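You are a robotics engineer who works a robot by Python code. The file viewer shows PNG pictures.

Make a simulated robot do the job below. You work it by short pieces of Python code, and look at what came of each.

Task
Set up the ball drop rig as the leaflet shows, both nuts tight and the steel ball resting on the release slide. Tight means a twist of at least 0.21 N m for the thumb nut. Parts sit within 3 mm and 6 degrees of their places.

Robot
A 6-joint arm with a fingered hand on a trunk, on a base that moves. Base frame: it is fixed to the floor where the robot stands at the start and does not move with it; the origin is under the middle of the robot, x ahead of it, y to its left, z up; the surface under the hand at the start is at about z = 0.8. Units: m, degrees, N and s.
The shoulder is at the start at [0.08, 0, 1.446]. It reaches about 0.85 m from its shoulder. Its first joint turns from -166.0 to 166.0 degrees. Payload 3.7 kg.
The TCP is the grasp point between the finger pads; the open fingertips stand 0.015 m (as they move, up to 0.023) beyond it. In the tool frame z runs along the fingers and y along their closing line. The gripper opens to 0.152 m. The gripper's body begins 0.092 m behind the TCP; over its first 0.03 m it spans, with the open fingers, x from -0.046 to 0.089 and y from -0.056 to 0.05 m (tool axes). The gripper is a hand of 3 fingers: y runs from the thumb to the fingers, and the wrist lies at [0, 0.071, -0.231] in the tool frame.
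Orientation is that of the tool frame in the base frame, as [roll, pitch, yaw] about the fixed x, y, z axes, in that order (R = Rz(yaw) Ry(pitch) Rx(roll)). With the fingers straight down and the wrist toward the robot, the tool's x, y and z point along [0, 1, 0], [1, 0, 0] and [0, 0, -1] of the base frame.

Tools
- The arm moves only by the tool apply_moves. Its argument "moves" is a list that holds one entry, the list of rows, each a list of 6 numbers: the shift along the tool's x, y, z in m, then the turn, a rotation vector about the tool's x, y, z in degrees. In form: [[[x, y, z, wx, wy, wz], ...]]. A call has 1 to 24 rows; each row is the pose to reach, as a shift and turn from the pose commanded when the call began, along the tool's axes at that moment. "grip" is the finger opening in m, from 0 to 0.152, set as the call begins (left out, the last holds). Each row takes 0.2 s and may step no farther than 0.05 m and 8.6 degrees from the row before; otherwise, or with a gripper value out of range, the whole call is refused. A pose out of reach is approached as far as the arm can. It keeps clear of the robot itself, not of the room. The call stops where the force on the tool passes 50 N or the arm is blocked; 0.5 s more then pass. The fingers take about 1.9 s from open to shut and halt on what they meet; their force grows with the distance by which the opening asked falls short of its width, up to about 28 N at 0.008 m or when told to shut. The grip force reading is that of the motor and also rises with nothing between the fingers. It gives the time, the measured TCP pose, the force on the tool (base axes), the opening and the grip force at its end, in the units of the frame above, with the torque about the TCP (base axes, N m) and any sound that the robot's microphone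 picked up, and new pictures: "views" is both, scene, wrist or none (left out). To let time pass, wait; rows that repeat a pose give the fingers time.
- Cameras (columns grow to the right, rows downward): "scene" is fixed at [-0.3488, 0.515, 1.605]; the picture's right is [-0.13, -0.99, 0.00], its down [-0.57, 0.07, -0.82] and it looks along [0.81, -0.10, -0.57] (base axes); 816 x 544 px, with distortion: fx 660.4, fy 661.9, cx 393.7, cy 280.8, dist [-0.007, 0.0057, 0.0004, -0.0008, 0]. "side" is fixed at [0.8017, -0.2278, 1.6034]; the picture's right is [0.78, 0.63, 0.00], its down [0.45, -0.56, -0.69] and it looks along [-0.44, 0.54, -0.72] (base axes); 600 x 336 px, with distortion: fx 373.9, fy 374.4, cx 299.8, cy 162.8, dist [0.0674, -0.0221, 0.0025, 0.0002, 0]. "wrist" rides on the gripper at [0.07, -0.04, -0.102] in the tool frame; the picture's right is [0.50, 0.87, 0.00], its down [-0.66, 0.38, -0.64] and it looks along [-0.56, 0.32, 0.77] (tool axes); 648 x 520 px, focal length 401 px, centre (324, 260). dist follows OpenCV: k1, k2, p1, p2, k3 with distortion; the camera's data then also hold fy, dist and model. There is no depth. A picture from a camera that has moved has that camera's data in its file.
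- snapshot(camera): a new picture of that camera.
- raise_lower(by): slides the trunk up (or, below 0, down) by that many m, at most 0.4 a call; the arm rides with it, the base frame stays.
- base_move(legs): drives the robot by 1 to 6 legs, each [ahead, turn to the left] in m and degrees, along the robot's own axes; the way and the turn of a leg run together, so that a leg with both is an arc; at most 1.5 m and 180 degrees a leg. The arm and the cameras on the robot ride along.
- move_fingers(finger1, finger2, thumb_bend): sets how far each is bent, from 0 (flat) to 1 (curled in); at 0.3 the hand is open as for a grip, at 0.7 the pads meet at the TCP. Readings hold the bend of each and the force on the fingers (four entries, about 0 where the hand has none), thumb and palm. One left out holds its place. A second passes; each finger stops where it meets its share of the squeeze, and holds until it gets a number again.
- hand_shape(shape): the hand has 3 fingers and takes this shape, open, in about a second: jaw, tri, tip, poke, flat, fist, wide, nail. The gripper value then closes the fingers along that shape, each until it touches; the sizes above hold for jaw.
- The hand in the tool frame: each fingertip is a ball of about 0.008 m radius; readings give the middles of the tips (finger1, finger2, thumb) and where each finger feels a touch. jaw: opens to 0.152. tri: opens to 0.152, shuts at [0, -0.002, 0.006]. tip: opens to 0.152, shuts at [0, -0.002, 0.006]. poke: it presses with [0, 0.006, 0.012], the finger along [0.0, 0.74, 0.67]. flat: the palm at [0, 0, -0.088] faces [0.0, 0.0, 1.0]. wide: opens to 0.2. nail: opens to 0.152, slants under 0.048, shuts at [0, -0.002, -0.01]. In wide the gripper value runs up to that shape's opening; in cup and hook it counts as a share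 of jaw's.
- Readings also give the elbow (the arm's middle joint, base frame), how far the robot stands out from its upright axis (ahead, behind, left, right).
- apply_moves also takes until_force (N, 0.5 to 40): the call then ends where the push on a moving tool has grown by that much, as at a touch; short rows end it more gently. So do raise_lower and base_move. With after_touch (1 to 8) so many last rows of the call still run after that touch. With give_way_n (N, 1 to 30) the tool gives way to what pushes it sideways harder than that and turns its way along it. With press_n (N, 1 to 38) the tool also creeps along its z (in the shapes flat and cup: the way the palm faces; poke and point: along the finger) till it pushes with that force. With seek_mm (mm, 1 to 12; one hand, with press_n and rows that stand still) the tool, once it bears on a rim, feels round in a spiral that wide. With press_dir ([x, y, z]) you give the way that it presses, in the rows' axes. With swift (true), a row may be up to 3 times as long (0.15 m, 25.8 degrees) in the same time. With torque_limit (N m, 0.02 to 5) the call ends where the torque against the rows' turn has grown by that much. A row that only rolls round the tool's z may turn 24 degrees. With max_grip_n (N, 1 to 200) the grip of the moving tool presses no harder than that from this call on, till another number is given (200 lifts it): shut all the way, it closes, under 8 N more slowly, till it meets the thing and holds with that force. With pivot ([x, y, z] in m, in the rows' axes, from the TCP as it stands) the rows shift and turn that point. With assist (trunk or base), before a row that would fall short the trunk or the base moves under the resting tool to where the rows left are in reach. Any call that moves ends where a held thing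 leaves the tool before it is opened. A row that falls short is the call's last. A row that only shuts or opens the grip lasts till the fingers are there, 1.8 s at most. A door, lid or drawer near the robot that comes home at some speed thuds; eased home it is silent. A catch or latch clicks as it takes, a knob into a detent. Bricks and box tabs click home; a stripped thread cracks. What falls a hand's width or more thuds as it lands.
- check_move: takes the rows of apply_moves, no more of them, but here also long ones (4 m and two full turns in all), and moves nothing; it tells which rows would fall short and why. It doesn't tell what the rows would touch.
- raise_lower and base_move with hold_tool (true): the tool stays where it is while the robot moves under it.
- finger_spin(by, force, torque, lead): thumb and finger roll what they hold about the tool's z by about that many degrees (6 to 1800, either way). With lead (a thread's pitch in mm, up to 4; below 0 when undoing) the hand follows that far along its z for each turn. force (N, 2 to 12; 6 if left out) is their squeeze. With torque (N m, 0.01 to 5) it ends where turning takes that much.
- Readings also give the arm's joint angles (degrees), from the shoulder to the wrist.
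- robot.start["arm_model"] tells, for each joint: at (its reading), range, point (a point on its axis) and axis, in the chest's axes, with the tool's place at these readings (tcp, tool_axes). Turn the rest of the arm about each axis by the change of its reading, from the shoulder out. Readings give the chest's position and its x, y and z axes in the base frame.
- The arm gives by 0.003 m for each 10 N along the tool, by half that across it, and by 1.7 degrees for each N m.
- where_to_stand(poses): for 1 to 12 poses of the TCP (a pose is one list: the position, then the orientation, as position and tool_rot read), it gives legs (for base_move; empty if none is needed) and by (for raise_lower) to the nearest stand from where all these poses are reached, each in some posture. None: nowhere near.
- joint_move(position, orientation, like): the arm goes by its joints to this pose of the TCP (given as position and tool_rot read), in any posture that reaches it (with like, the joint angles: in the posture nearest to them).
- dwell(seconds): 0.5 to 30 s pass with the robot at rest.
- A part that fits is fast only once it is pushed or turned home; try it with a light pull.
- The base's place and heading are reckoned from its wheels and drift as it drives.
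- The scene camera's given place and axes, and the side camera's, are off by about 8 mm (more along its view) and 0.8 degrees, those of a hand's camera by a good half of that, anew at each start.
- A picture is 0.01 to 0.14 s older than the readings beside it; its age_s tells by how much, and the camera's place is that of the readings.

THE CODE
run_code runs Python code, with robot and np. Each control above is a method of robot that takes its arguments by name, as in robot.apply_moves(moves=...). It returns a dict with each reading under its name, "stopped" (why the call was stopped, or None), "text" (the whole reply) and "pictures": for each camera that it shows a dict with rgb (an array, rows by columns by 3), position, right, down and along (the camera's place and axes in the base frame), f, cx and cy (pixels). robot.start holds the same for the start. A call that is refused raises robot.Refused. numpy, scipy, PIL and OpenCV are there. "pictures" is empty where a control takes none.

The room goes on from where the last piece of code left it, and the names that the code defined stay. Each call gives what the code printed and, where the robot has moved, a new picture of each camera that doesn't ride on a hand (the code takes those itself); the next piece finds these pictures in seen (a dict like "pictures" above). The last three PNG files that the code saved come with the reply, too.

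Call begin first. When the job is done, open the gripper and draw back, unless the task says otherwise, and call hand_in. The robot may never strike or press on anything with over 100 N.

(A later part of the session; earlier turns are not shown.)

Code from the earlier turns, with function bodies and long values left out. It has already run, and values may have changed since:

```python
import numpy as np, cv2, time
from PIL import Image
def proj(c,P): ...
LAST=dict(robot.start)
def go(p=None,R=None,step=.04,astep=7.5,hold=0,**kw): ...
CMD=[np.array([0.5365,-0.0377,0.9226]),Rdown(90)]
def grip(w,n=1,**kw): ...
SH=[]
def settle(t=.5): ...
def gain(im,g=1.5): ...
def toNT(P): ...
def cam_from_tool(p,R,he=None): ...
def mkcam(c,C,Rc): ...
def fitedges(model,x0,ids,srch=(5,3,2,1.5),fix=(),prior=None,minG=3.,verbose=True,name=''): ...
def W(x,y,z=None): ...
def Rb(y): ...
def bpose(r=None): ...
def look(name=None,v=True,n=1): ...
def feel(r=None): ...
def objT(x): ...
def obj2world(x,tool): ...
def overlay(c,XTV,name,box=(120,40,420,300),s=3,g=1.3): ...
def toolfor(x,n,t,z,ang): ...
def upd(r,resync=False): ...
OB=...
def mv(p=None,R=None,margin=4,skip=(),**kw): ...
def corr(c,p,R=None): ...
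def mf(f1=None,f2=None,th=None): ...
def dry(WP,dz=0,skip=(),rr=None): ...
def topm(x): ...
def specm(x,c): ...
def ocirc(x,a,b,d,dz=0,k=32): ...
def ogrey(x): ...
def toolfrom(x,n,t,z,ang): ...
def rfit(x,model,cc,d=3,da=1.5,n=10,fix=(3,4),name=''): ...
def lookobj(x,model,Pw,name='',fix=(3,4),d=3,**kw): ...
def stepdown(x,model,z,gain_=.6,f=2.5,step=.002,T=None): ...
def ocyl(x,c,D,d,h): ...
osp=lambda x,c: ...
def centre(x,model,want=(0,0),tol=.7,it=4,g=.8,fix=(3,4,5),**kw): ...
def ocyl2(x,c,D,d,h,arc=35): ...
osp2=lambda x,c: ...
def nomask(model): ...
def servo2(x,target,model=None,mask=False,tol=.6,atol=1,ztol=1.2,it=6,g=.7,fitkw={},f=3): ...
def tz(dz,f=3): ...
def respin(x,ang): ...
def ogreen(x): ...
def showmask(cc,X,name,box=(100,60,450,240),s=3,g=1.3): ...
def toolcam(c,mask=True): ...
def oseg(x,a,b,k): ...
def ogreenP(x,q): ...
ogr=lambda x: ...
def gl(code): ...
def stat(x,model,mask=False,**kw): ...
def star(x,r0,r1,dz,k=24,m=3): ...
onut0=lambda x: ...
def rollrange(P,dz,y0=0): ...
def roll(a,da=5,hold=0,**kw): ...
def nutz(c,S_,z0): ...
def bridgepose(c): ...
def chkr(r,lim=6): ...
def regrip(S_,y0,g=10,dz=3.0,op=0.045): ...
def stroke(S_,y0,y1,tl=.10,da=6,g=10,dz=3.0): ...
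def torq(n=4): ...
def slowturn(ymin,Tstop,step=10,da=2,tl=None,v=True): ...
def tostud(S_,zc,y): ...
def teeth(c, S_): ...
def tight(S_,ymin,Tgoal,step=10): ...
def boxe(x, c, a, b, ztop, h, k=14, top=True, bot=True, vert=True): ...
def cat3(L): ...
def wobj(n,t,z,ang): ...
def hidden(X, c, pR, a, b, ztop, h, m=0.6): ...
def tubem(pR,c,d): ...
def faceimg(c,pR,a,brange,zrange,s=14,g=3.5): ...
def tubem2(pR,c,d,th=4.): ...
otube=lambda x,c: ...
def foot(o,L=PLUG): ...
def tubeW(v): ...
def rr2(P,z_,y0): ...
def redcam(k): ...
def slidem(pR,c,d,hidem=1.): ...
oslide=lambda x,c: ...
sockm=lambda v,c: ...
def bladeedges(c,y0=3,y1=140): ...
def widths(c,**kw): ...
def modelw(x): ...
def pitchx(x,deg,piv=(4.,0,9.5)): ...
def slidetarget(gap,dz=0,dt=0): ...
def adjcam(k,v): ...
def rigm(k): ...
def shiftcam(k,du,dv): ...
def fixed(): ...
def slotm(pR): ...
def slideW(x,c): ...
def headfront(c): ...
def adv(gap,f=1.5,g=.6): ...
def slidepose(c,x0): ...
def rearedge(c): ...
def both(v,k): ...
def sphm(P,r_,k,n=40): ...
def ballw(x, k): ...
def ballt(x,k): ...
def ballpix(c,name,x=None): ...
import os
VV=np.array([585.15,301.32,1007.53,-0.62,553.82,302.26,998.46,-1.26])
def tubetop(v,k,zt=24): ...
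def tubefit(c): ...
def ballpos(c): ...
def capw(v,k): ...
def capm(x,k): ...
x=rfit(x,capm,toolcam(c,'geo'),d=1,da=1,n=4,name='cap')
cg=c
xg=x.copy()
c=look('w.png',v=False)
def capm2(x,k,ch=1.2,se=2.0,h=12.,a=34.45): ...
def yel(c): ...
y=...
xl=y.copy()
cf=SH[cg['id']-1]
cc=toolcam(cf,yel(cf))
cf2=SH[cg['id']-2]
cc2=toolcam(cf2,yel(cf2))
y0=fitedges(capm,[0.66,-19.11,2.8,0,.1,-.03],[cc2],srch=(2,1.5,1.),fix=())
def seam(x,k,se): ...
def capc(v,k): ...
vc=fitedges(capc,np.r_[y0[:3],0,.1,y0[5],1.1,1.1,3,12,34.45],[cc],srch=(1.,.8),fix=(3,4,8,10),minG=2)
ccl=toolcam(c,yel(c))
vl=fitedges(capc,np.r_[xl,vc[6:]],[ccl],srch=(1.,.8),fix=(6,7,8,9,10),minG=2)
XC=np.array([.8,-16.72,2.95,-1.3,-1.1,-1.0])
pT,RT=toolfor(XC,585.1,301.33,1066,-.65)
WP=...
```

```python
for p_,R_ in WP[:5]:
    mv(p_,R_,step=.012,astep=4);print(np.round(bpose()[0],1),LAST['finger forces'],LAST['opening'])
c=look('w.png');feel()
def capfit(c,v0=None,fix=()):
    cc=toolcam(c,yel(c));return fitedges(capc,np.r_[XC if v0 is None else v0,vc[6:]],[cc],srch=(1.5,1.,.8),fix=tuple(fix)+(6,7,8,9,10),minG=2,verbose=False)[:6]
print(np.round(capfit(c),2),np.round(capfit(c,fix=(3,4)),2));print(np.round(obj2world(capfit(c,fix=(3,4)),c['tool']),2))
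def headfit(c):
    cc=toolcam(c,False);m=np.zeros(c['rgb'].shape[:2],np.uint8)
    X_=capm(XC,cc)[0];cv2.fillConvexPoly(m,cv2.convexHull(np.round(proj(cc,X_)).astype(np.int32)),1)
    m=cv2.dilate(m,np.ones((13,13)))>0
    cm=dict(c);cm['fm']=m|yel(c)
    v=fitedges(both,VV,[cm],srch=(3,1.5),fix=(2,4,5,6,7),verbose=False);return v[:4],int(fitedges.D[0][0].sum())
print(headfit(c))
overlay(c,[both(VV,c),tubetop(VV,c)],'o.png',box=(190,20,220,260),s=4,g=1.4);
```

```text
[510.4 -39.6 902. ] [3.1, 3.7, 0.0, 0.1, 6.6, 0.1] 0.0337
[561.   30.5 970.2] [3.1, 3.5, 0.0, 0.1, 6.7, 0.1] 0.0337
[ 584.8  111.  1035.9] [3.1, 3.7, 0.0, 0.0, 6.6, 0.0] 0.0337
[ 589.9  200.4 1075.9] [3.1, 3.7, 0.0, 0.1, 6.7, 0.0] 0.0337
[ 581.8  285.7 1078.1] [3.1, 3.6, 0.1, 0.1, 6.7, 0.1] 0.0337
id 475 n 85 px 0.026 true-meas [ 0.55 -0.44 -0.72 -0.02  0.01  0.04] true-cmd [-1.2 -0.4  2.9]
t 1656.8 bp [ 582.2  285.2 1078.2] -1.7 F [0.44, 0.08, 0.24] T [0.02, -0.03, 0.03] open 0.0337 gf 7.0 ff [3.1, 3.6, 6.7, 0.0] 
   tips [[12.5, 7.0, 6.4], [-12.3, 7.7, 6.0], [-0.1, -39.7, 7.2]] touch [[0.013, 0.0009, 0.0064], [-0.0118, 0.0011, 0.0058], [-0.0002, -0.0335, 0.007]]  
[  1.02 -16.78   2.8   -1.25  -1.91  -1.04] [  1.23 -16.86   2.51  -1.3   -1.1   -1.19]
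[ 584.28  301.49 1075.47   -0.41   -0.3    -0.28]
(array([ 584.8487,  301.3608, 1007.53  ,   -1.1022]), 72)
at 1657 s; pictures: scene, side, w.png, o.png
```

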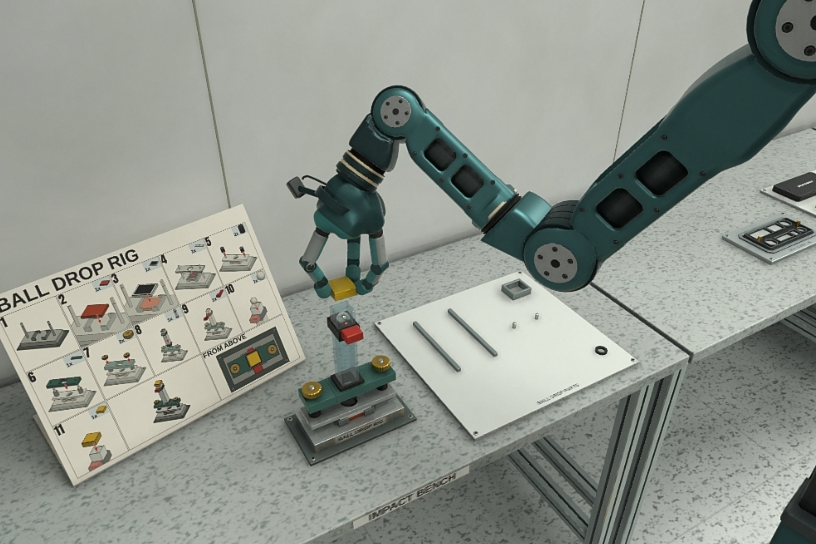

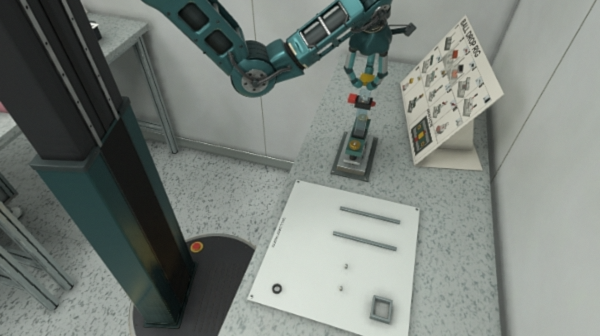

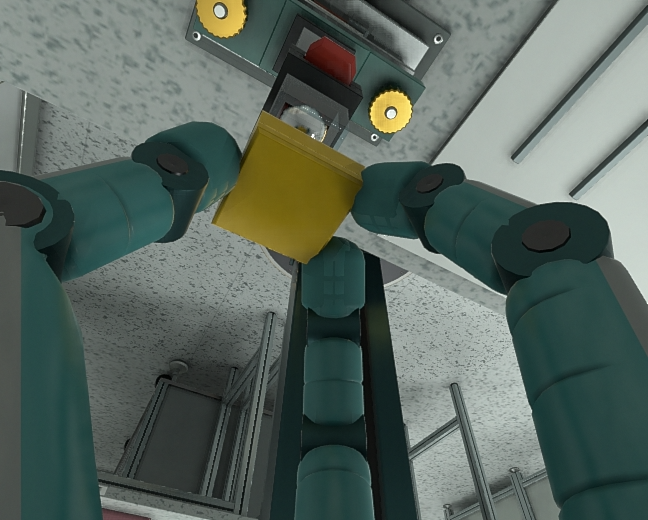

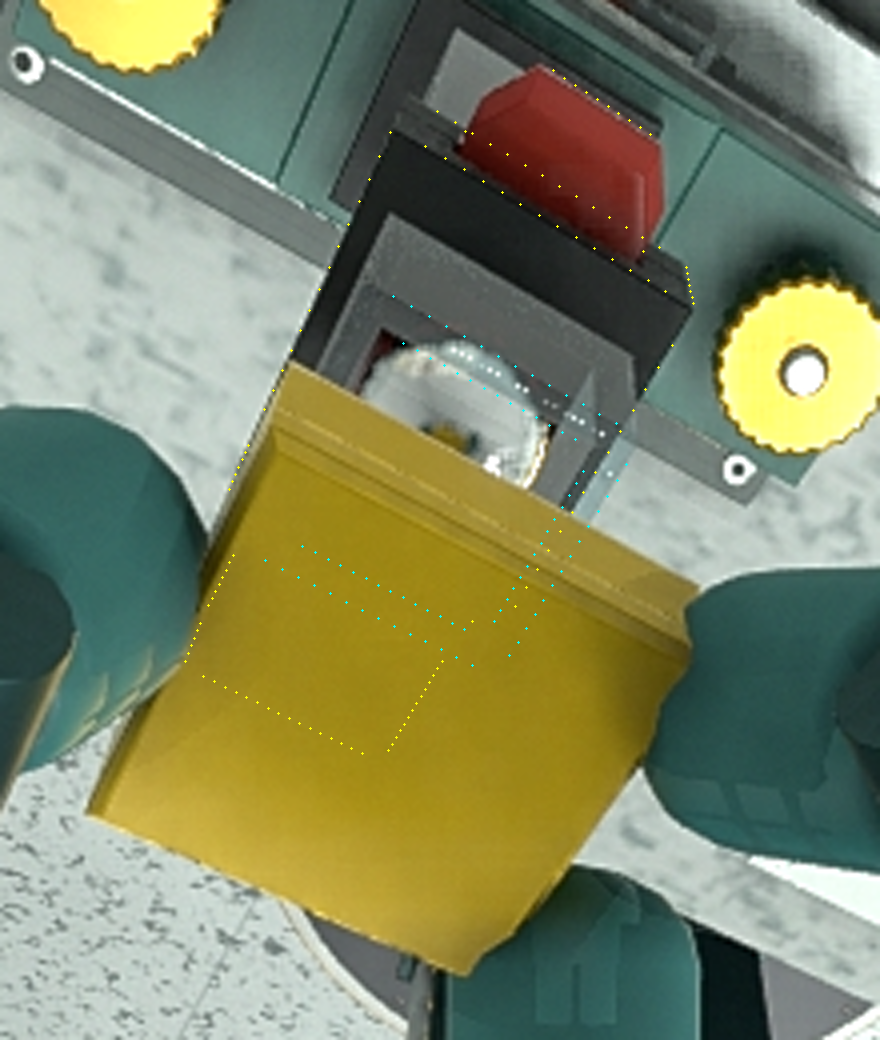

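```python
XC=np.array([.92,-16.76,2.9,-1.3,-1.3,-1.05])
def capbot(c):
    p,R=objT(XC);P=c['tool'][0]+c['tool'][1]@(p-R[:,2]*.0124);o=obj2world(XC,c['tool']);return np.r_[toNT(P)*1000,o[3:]]
tgt=np.array([585.05,301.33,1036.])
for k in range(7):
    o=capbot(c);e=o[:3]-tgt;hf=headfit(c);print(k,np.round(e,2),np.round(o[3:],2),np.round(hf[0],2),hf[1],c['nm'])
    if np.hypot(*e[:2])<.3 and abs(e[2])<1.2: break
    g_=1 if k==0 else .7
    p_=CMD[0]-W(e[0]*g_,e[1]*g_,e[2]-(3 if k==0 else 0));R_=CMD[1]
    if k==0: R_=corr(c,*toolfor(XC,585,301,1050,-.75))[1]
    if np.linalg.norm(p_-CMD[0])<.002: go(p_+[0,0,.003],R_)
    r=go(p_,R_,step=.005,until_force=3);assert not r['stopped']
    c=look('w.png',v=False)
feel();print(np.round(capbot(c),2),headfit(c),np.round(capfit(c),2))
overlay(c,[both(VV,c),tubetop(VV,c)],'o.png',box=(190,20,220,260),s=4,g=1.4);
```

```text
0 [-1.05  0.14 26.67] [-0.55 -0.1  -0.28] [ 584.85  301.36 1007.53   -1.11] 72 85
1 [0.12 0.26 2.5 ] [-0.57  0.15  0.13] [ 585.17  301.24 1007.53   -0.67] 45 72
2 [-0.14 -0.38 -0.22] [-0.57  0.18  0.16] [ 585.27  301.4  1007.53   -0.71] 44 68
3 [ 0.04 -0.3  -0.33] [-0.57  0.18  0.16] [ 585.26  301.37 1007.53   -0.7 ] 45 68
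4 [ 0.04 -0.27  0.48] [-0.57  0.16  0.13] [ 585.2   301.32 1007.53   -0.8 ] 48 70
t 1662.8 bp [ 583.6  284.4 1050.4] -1.6 F [0.04, 0.03, -0.08] T [0.01, 0.04, -0.01] open 0.0337 gf 6.6 ff [3.1, 3.6, 6.7, 0.0] 
   tips [[12.5, 7.0, 6.4], [-12.3, 7.7, 6.0], [-0.1, -39.7, 7.2]] touch [[0.0132, 0.0011, 0.0075], [-0.0123, 0.0006, 0.0056], [0.0, -0.034, 0.0074]]  
[ 585.09  301.06 1036.48   -0.57    0.16    0.13] (array([ 585.2048,  301.3198, 1007.53  ,   -0.7987]), 48) [  0.91 -16.68   3.05  -1.27  -2.32  -0.77]
at 1663 s; pictures: scene, side, w.png, o.png
```

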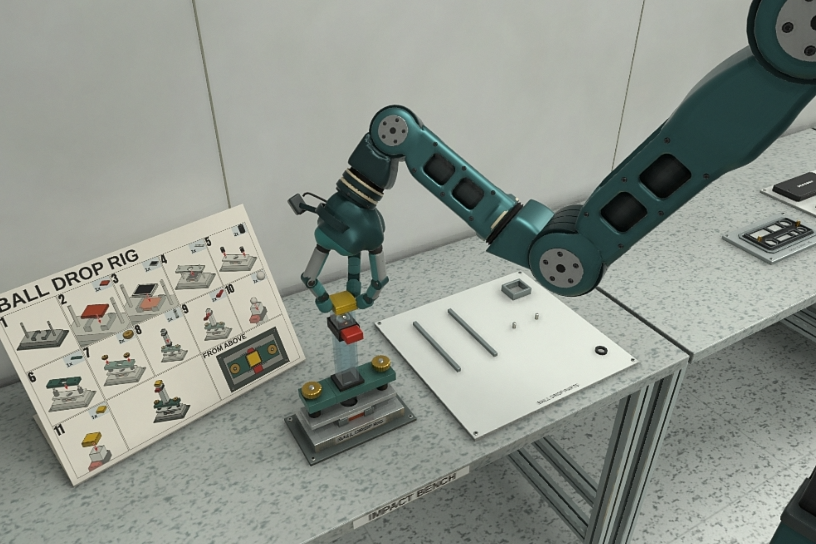

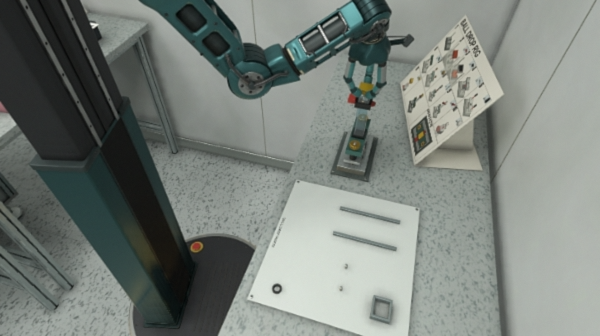

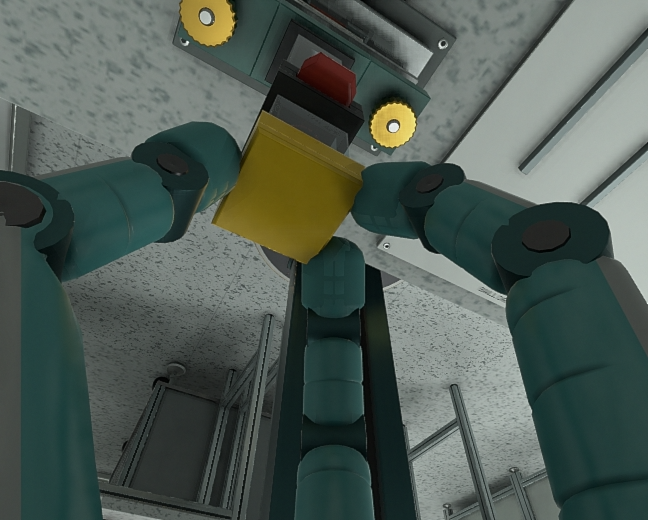

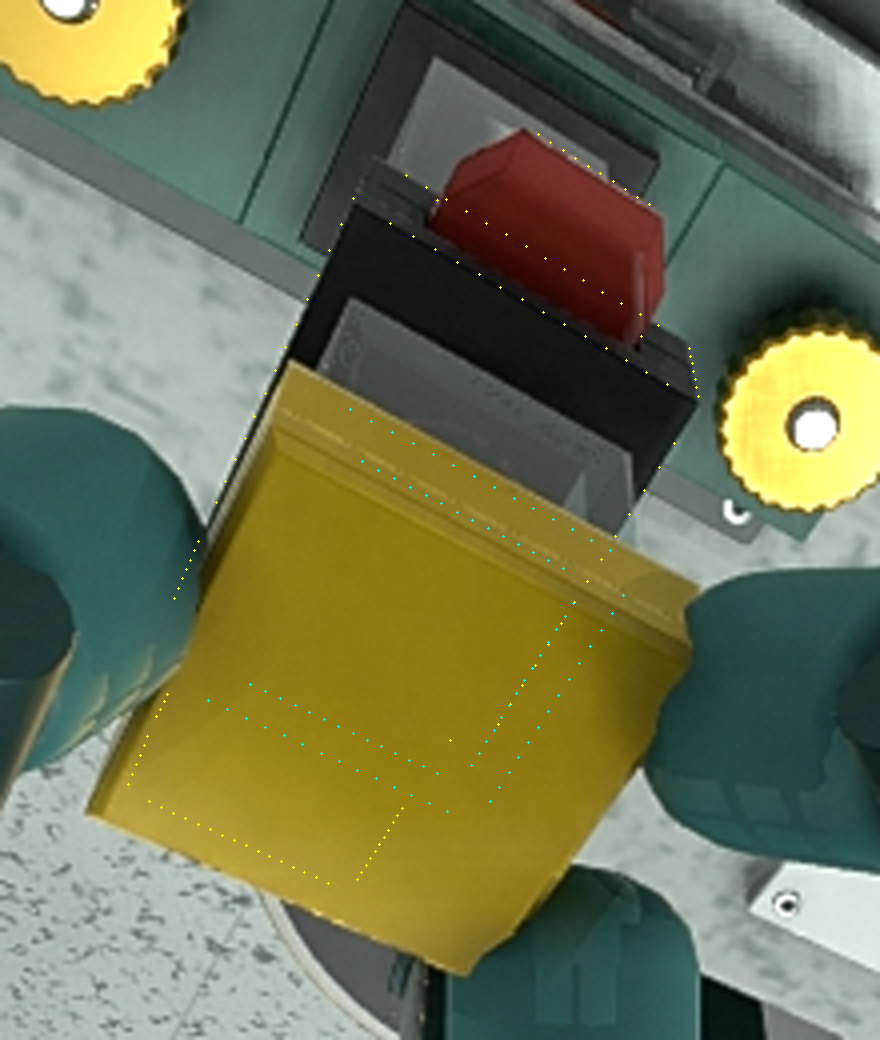

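```python
for k in range(4):
    r=tz(-3,2);settle(.5);c=look('w.png',v=False);hf=headfit(c)
    print('  bot',np.round(capbot(c),2),'head',np.round(hf[0],2),hf[1],'F',LAST['mean force'],LAST['finger forces'],np.round(capfit(c),1))
    if r['stopped'] or LAST['mean force'][2]>.8: break
overlay(c,[both(VV,c),tubetop(VV,c)],'o.png',box=(190,20,220,260),s=4,g=1.4);
```

```text
tz -3 [ 584.4  284.9 1047.3] [ 584.8  284.7 1045.9] [0.4, 0.8, -0.5]
  bot [ 585.43  301.28 1033.     -0.57    0.18    0.13] head [ 585.3   301.28 1007.53   -0.75] 45 F [0.24, -0.35, -0.12] [3.1, 3.6, 0.0, 0.0, 6.7, 0.0] [  1.  -16.8   2.9  -1.6  -2.   -1.1]
tz -3 [ 584.8  285.  1046. ] [ 584.8  284.7 1042.9] [-0.1, -1.0, 0.6]
  bot [ 585.28  301.27 1030.32   -0.57    0.18    0.15] head [ 585.14  301.34 1007.53   -0.84] 44 F [0.73, 0.29, -0.29] [3.1, 3.6, 0.0, 0.0, 6.7, 0.0] [  1.1 -16.8   2.5  -0.6  -2.   -1.2]
tz -3 [ 585.3  284.9 1041.7] [ 584.8  284.7 1039.9] [0.6, -0.2, 0.3]
  bot [ 585.29  301.29 1026.79   -0.57    0.19    0.14] head [ 585.13  301.27 1007.53   -0.84] 43 F [-0.25, -0.48, 0.21] [3.1, 3.7, 0.0, 0.0, 6.8, 0.0] [  1.  -17.    2.8  -2.3  -2.1  -1.5]
tz -3 [ 584.6  285.2 1039.1] [ 584.8  284.7 1036.9] [-0.6, -0.2, -0.8]
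  bot [ 585.35  301.43 1024.19   -0.57    0.17    0.13] head [ 585.1   301.43 1007.53   -0.97] 54 F [0.08, 0.23, 0.27] [3.0, 3.6, 0.0, 0.0, 6.8, 0.0] [  1.  -16.9   2.8  -2.   -2.1  -1.3]
at 1670 s; pictures: scene, side, w.png, o.png
```

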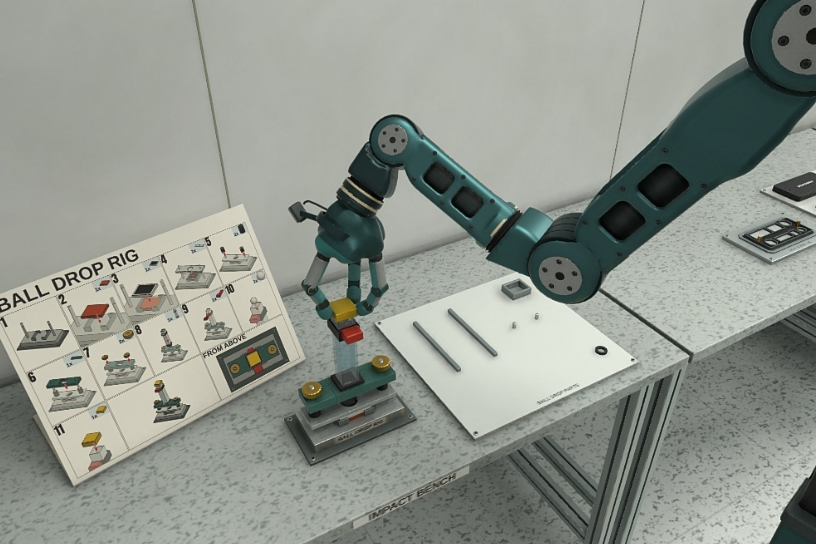

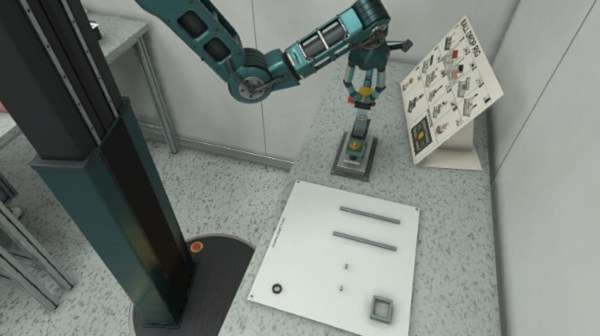

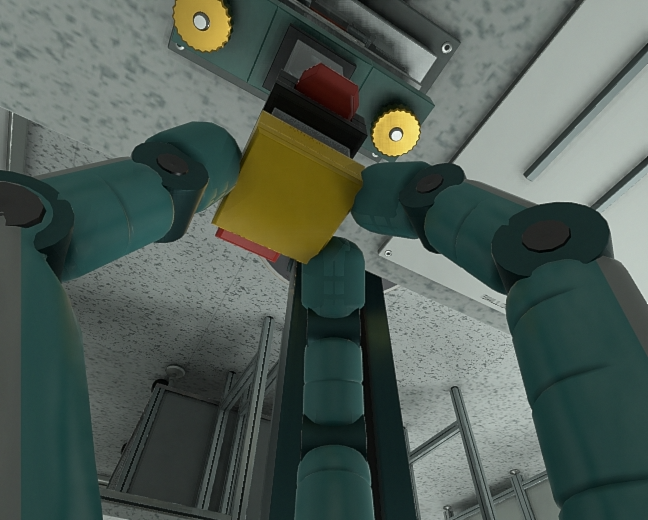

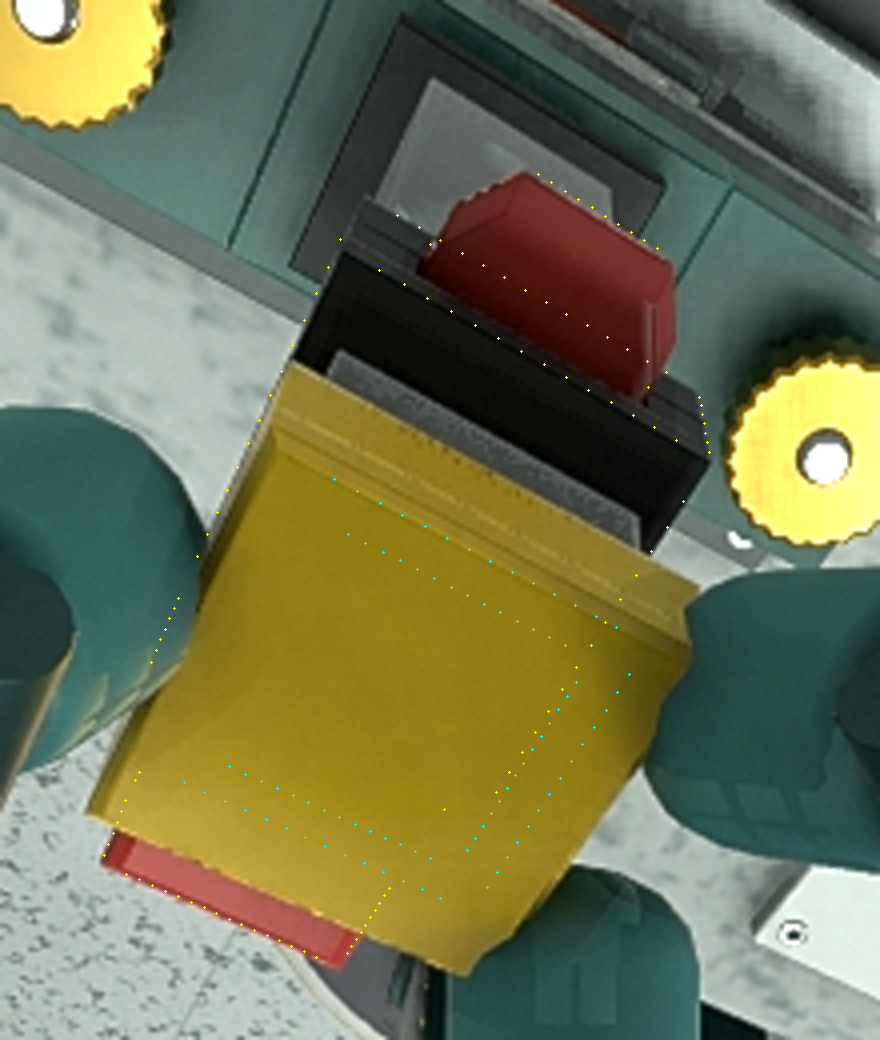

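```python
for k in range(5):
    r=tz(-1.2,2);settle(1.);c=look('w.png',v=False);hf=headfit(c)
    print('  bot',np.round(capbot(c),2),'head',np.round(hf[0],2),hf[1],'F',LAST['mean force'],LAST['finger forces'],np.round(capfit(c),1))
    if LAST['mean force'][2]>.9: break
overlay(c,[both(VV,c),tubetop(VV,c)],'o.png',box=(190,20,220,260),s=4,g=1.4);
```

```text
tz -1.2 [ 584.3  285.  1036.4] [ 584.8  284.7 1035.7] [0.5, 0.2, 1.0]
  bot [ 585.4   301.45 1023.22   -0.57    0.15    0.13] head [ 585.11  301.48 1007.53   -1.08] 58 F [0.13, 0.14, 0.31] [3.1, 3.6, 0.0, 0.1, 6.7, 0.0] [  1.  -16.8   2.7  -1.7  -1.5  -1.2]
tz -1.2 [ 583.7  284.7 1037.2] [ 584.8  284.7 1034.5] [0.2, 0.0, 2.1]
  bot [ 584.99  301.17 1022.59   -0.57    0.11    0.09] head [ 584.81  301.26 1007.53   -1.1 ] 57 F [0.25, 0.38, 2.37] [3.0, 3.8, 0.1, 0.0, 7.0, 0.0] [  0.9 -16.7   2.5  -1.4  -1.4  -0.7]
at 1675 s; pictures: scene, side, w.png, o.png
```

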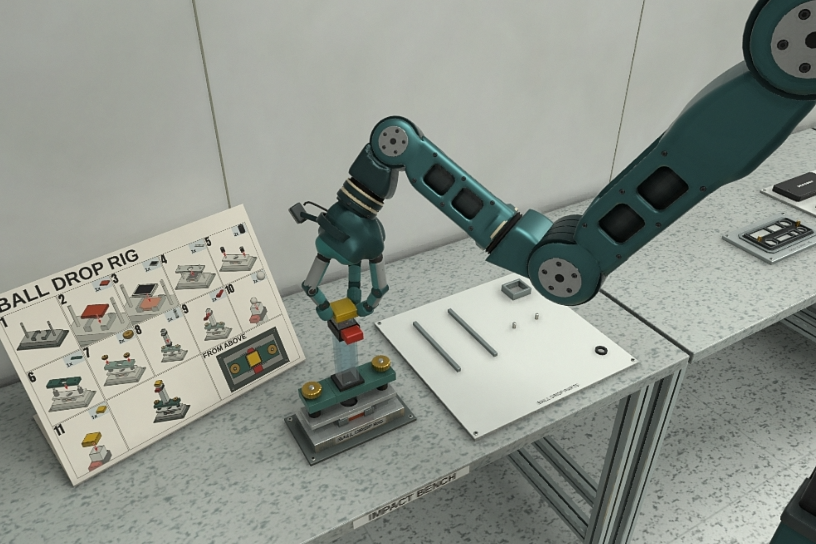

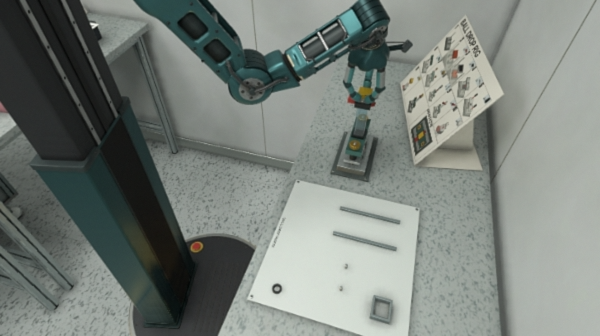

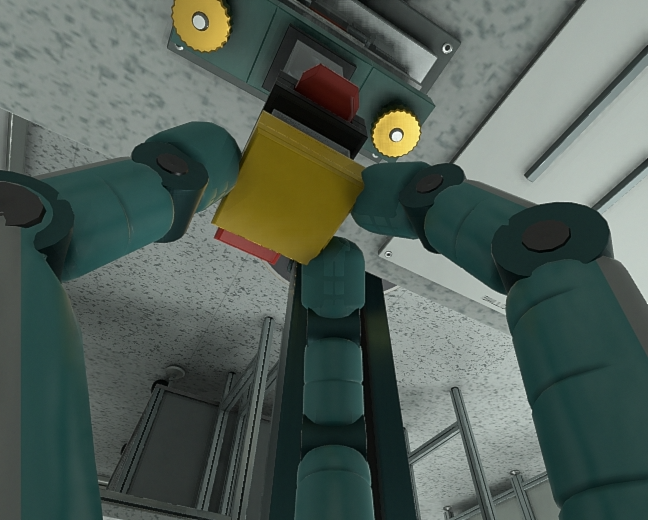

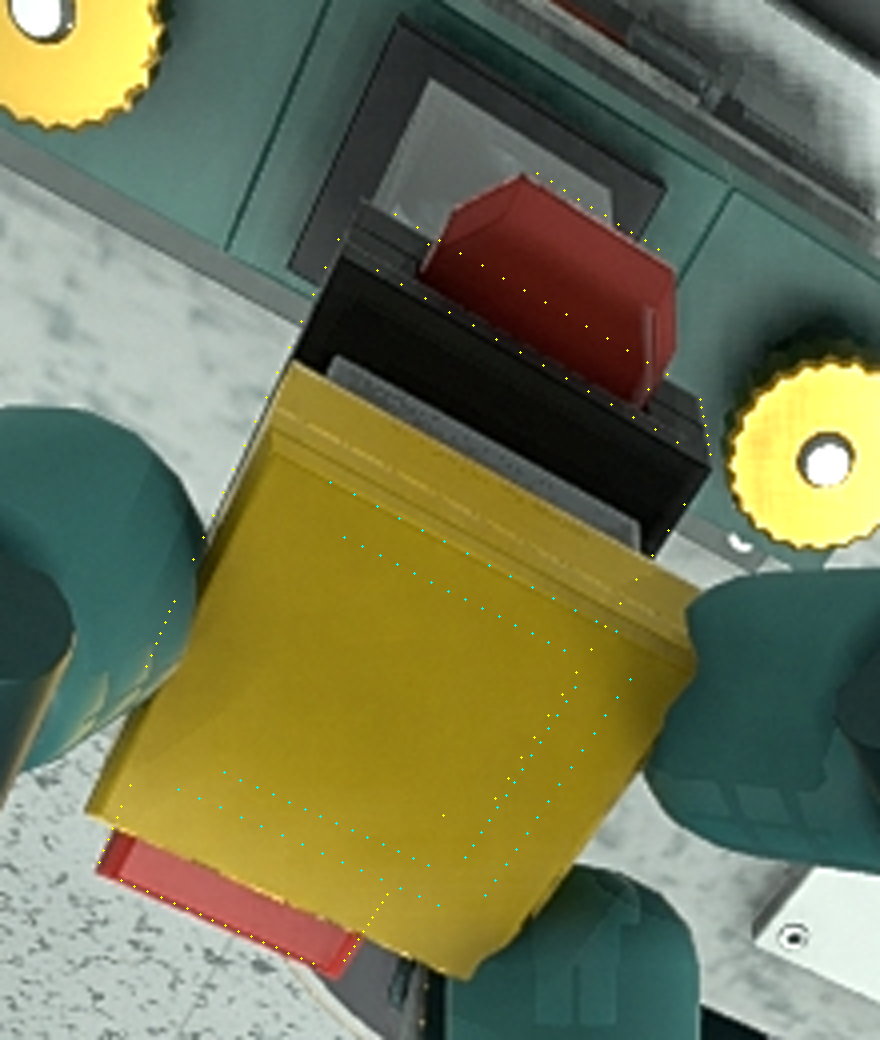

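```python
mf(.64,.64,.49);settle(1.);feel()
mf(.58,.58,.45);settle(1.);feel()
c=look('w.png',v=False)
def capW(v,k):
    pR=wobj(*v[:4]);a=34.45
    return cat3([boxe(pR,k,a,a,0,12.46,k=18),boxe(pR,k,a-1.84,a-1.84,.93,.01,k=18,bot=False,vert=False)])
vcap=fitedges(capW,[585.1,301.3,1035.3,-.7],[dict(c,fm=yel(c))],srch=(3,1.5,1.),minG=2);print(headfit(c))
overlay(c,[capW(vcap,c),both(VV,c)],'o.png',box=(190,20,220,260),s=4,g=1.4);
```

```text
t 1676.7 bp [ 584.4  284.9 1035.5] -1.6 F [0.09, 0.0, 0.05] T [-0.03, 0.02, 0.02] open 0.0464 gf 0.0 ff [0.1, 0.0, 0.1, 0.0] 
   tips [[17.2, 10.8, 6.8], [-17.2, 10.0, 6.6], [0.0, -48.7, 5.9]] touch None  
t 1679.0 bp [ 584.4  284.9 1035.5] -1.6 F [0.13, 0.26, 0.14] T [0.01, 0.04, 0.01] open 0.0624 gf 0.0 ff [0.0, 0.1, 0.0, 0.0] 
   tips [[28.8, 16.3, 6.3], [-27.3, 16.0, 6.2], [0.2, -56.7, 6.3]] touch None  
 [ 585.18  301.24 1035.22   -1.52] n [134] med px 0.23
(array([ 585.203 ,  301.3562, 1007.53  ,   -1.0512]), 61)
at 1679 s; pictures: scene, side, w.png, o.png
```

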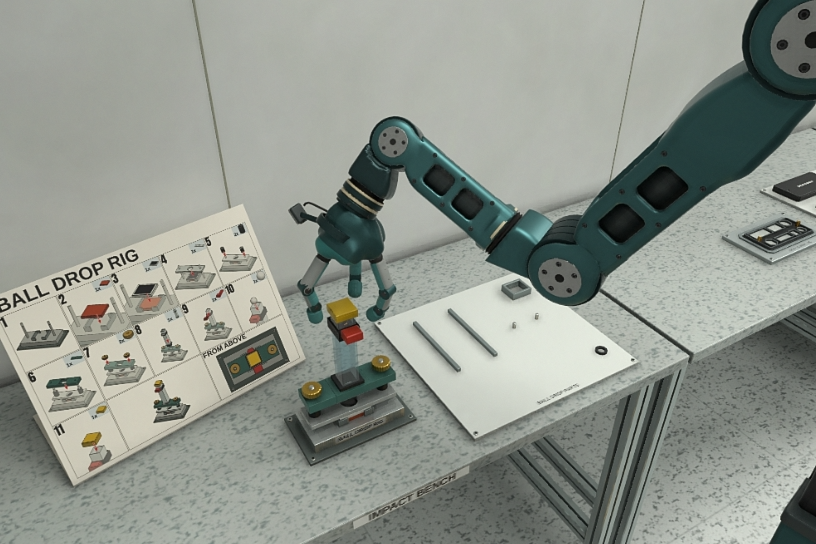

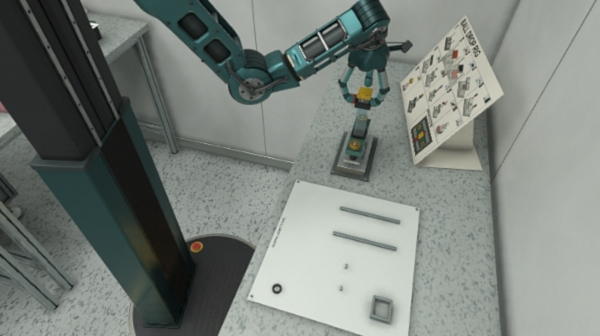

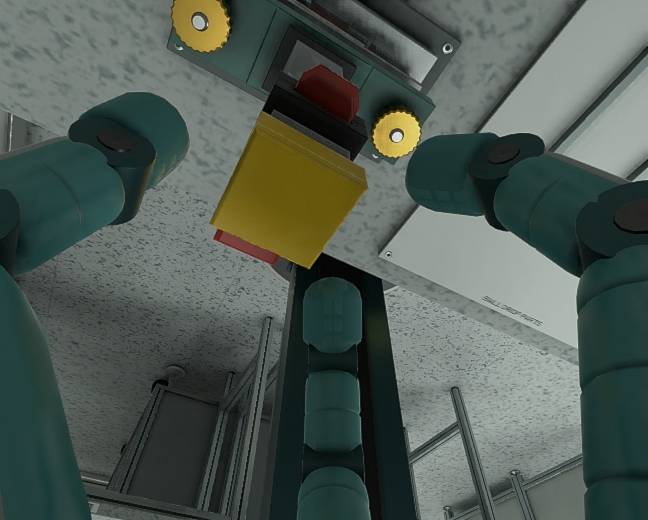

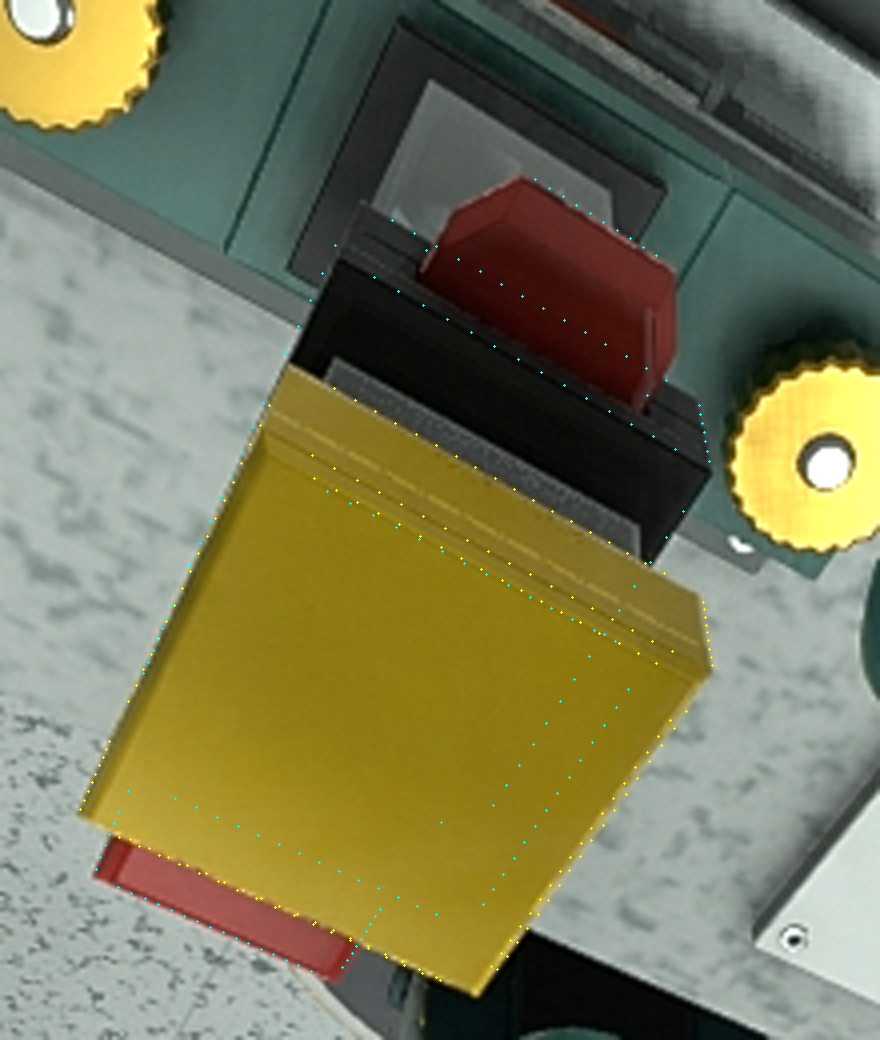

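```python
OB['cap']=('b',585.18,301.24,-1.5,34.5,34.5,1022,1036.3)
r=tz(12,3);assert not r['stopped']
r=go(CMD[0]+[0,0,.030],CMD[1],step=.008,until_force=3);assert not r['stopped']
c=look('w0.png',v=False);cU=c
print(np.round(bpose()[0],1),LAST['chest position'])
WP=[(W(590,200,1078),Rb(-12)),(W(585,130,1040),Rb(-22))]
dry(WP,rr=np.array([33,32,57.]))
```

```text
tz 12 [ 583.8  284.  1047.1] [ 584.8  284.7 1046.5] [0.1, 0.0, 0.3]
[ 582.1  284.3 1077.4] [0.1302, 0.0387, 1.4727]
[ 590.  200. 1078.] [  -6.   22.  108.   34. -103.  137.] [('cap', 25.9), ('tube', 30.7), ('handle', 52.8)]
[ 585.  130. 1040.] [  3.  14. 111.  34. -99. 135.] [('cap', 35.1), ('tube', 41.1), ('head', 59.5)]
at 1683 s; pictures: scene, side, w0.png
```

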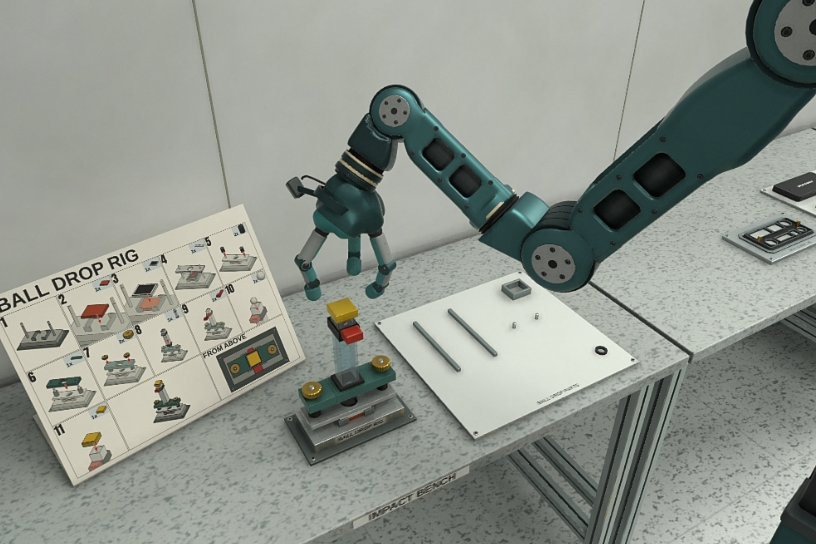

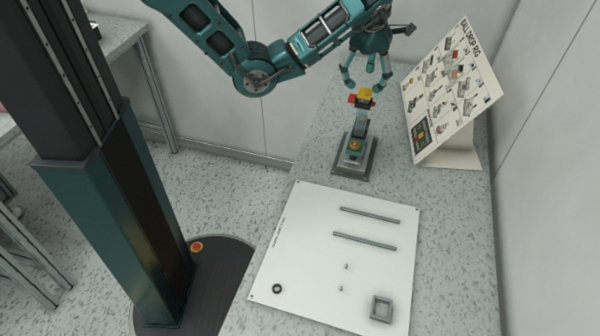

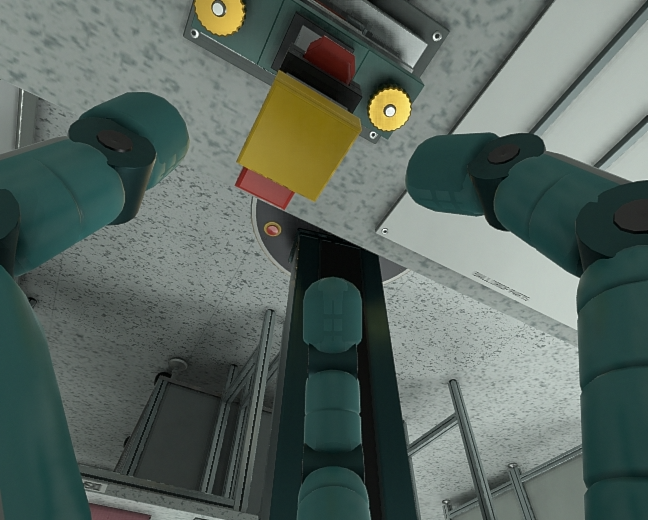

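```python
mv(*WP[0],step=.02)
mv(W(600,150,1060),Rb(-25),step=.02)
WP=[(W(640,150,1030),Rb(-45)),(W(650,165,1010),Rb(-52))]
dry(WP,rr=np.array([33,32,57.]))
```

```text
[ 640.  150. 1030.] [ -1.  19. 101.  19. -84. 153.] [('cap', 75.8), ('tube', 81.1), ('head', 85.2)]
[ 650.  165. 1010.] [ -4.  19.  95.  14. -77. 161.] [('cap', 86.0), ('tube', 90.1), ('head', 91.4)]
at 1685 s; pictures: scene, side
```

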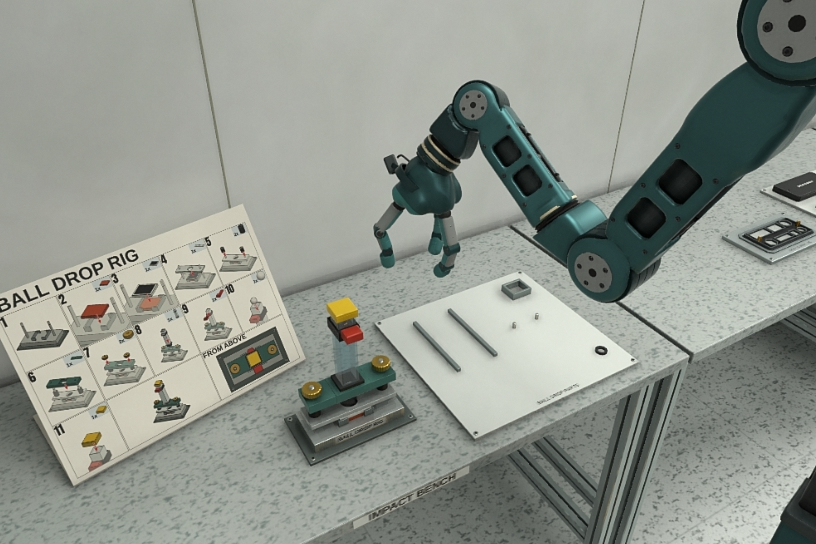

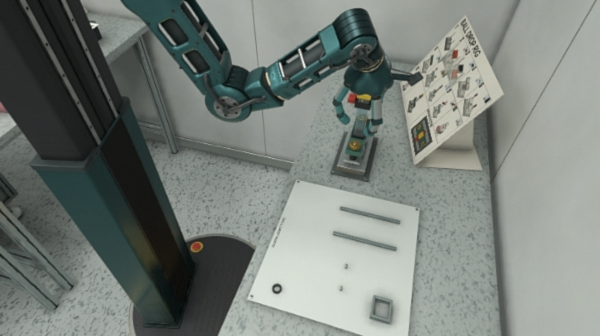

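```python
fm0=toolcam(cU,True)['fm'];dt=cv2.distanceTransform((~fm0).astype(np.uint8),cv2.DIST_L2,3)
best=[]
for n_ in (620,650,680,700):
  for t_ in (170,190,210):
    for z_ in (990,1010,1030):
      for y_ in (-40,-50):
        k=mkcam(cU,*cam_from_tool(W(n_,t_,z_),Rb(y_)));P=W(585.2,301.3,1013);u=proj(k,P[None])[0]
        if 30<u[0]<618 and 30<u[1]<490:
            v_=P-k['position'];an=np.degrees(np.arccos(-v_[2]/np.linalg.norm(v_)))
            if dt[int(u[1]),int(u[0])]>35: best.append((round(an),n_,t_,z_,y_,np.round(u).tolist()))
print(sorted(best)[::-1][:8])
```

```text
[(72, 700, 190, 990, -40, [139.0, 488.0]), (72, 680, 170, 990, -50, [137.0, 490.0]), (71, 700, 210, 990, -40, [179.0, 486.0]), (71, 680, 190, 990, -50, [173.0, 484.0]), (70, 680, 210, 990, -50, [211.0, 479.0]), (69, 700, 170, 1010, -50, [174.0, 463.0]), (69, 680, 210, 990, -40, [161.0, 468.0]), (69, 650, 190, 990, -50, [133.0, 457.0])]
at 1685 s; pictures: none, as the robot has not moved
```

```python
mv(W(640,150,1030),Rb(-42),step=.02,margin=30)
mv(W(675,180,1005),Rb(-47),step=.015,margin=30)
c=look(None,n=2);Image.fromarray(c['rgb']).save('w.png')
u=proj(c,W(585.2,301.3,1013)[None])[0].astype(int);bx=(max(u[0]-80,0),min(u[1]-80,360),160,160)
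im=overlay(c,[ballw([585.2,301.3,1013,10],c),both(VV,c),capW(vcap,c)],None,box=bx,s=5,g=1.4)
raw=cv2.resize(gain(c['rgb'][bx[1]:bx[1]+160,bx[0]:bx[0]+160],1.4),None,fx=5,fy=5,interpolation=cv2.INTER_CUBIC)
Image.fromarray(np.hstack([im,raw])).save('o.png')
```

```text
id 488 n 166 px 0.025 true-meas [ 0.14 -0.65  0.71 -0.04 -0.14  0.02] true-cmd [-1.2 -1.4  1.7]
at 1688 s; pictures: scene, side, w.png, o.png
```

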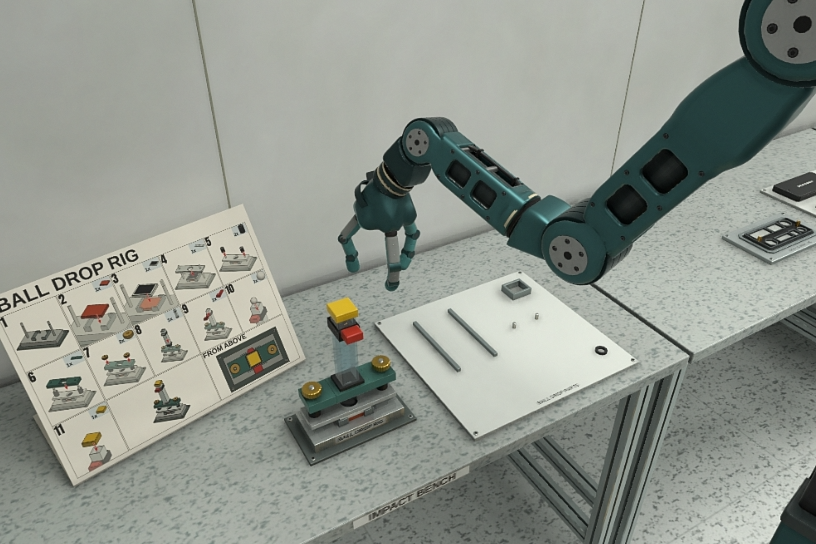

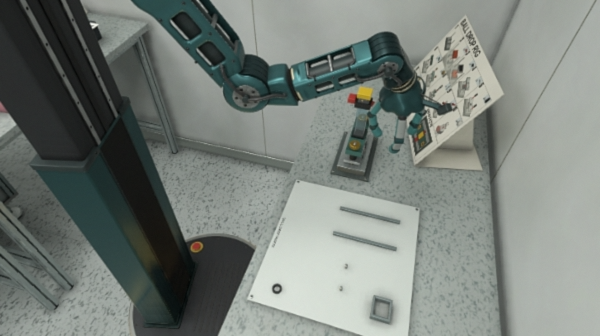

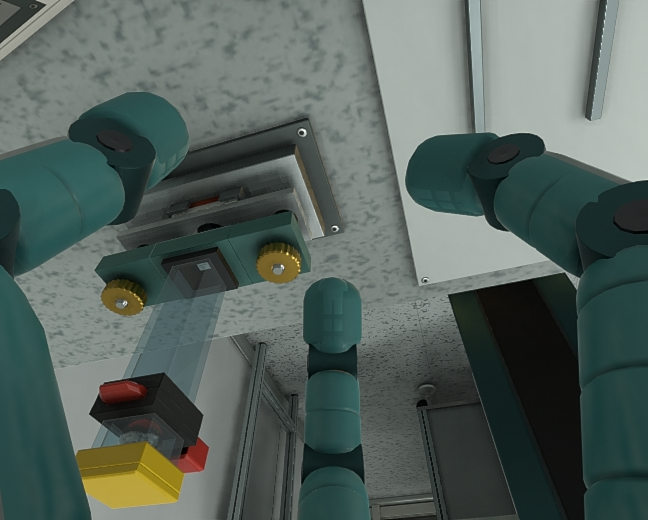

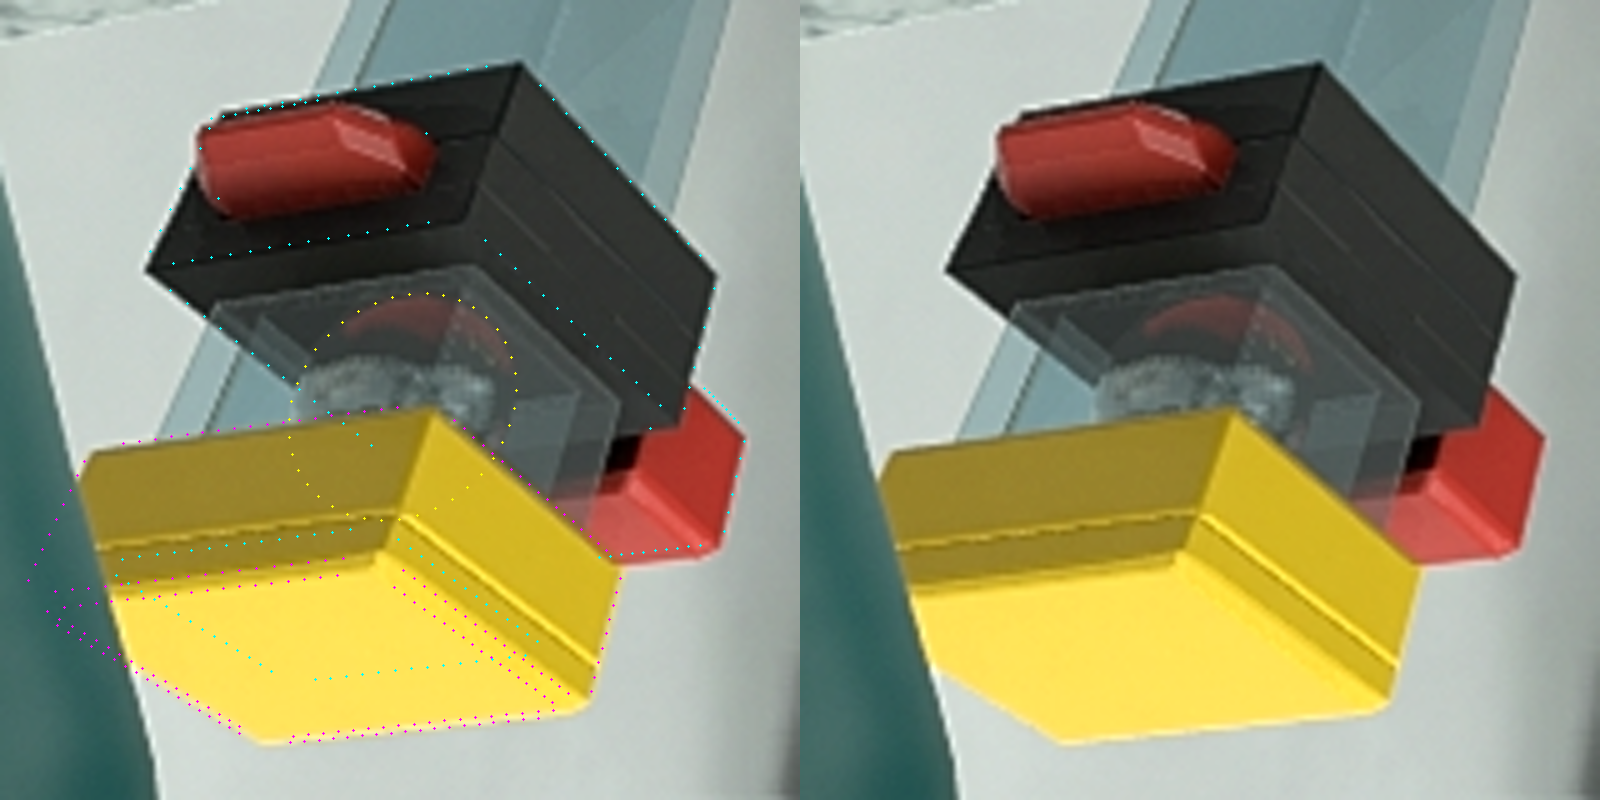

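```python
mv(W(640,130,1020),Rb(-40),step=.02,margin=30)
mv(W(580,20,1000),Rb(-25),step=.02,margin=30)
grip(0.13,max_grip_n=200);settle(2.);feel()
S_=np.mean([fixed()[0]['rgb'].astype(np.float32) for _ in range(6)],0).astype(np.uint8)
Image.fromarray(cv2.resize(S_[195:495,0:320],None,fx=4,fy=4,interpolation=cv2.INTER_CUBIC)).save('a.png')
Image.fromarray(cv2.resize(S_[285:475,270:430],None,fx=6,fy=6,interpolation=cv2.INTER_CUBIC)).save('b.png')
print([f for f in os.listdir('.') if f.endswith('.png')])
```

```text
t 1694.5 bp [ 580.5   20.2 1001.4] -24.8 F [-0.21, -0.01, 0.01] T [0.0, 0.03, -0.03] open 0.1299 gf 0.0 ff [0.0, 0.1, 0.0, 0.1] 
   tips [[62.8, 36.0, 6.2], [-63.5, 36.6, 6.5], [-0.5, -72.2, 6.4]] touch None  
['sd.png', 'a.png', 'c.png', 'sc.png', 'w.png', 'w0.png', 'o2.png', 'o.png', 'b.png']
at 1695 s; pictures: scene, side, a.png, b.png
```

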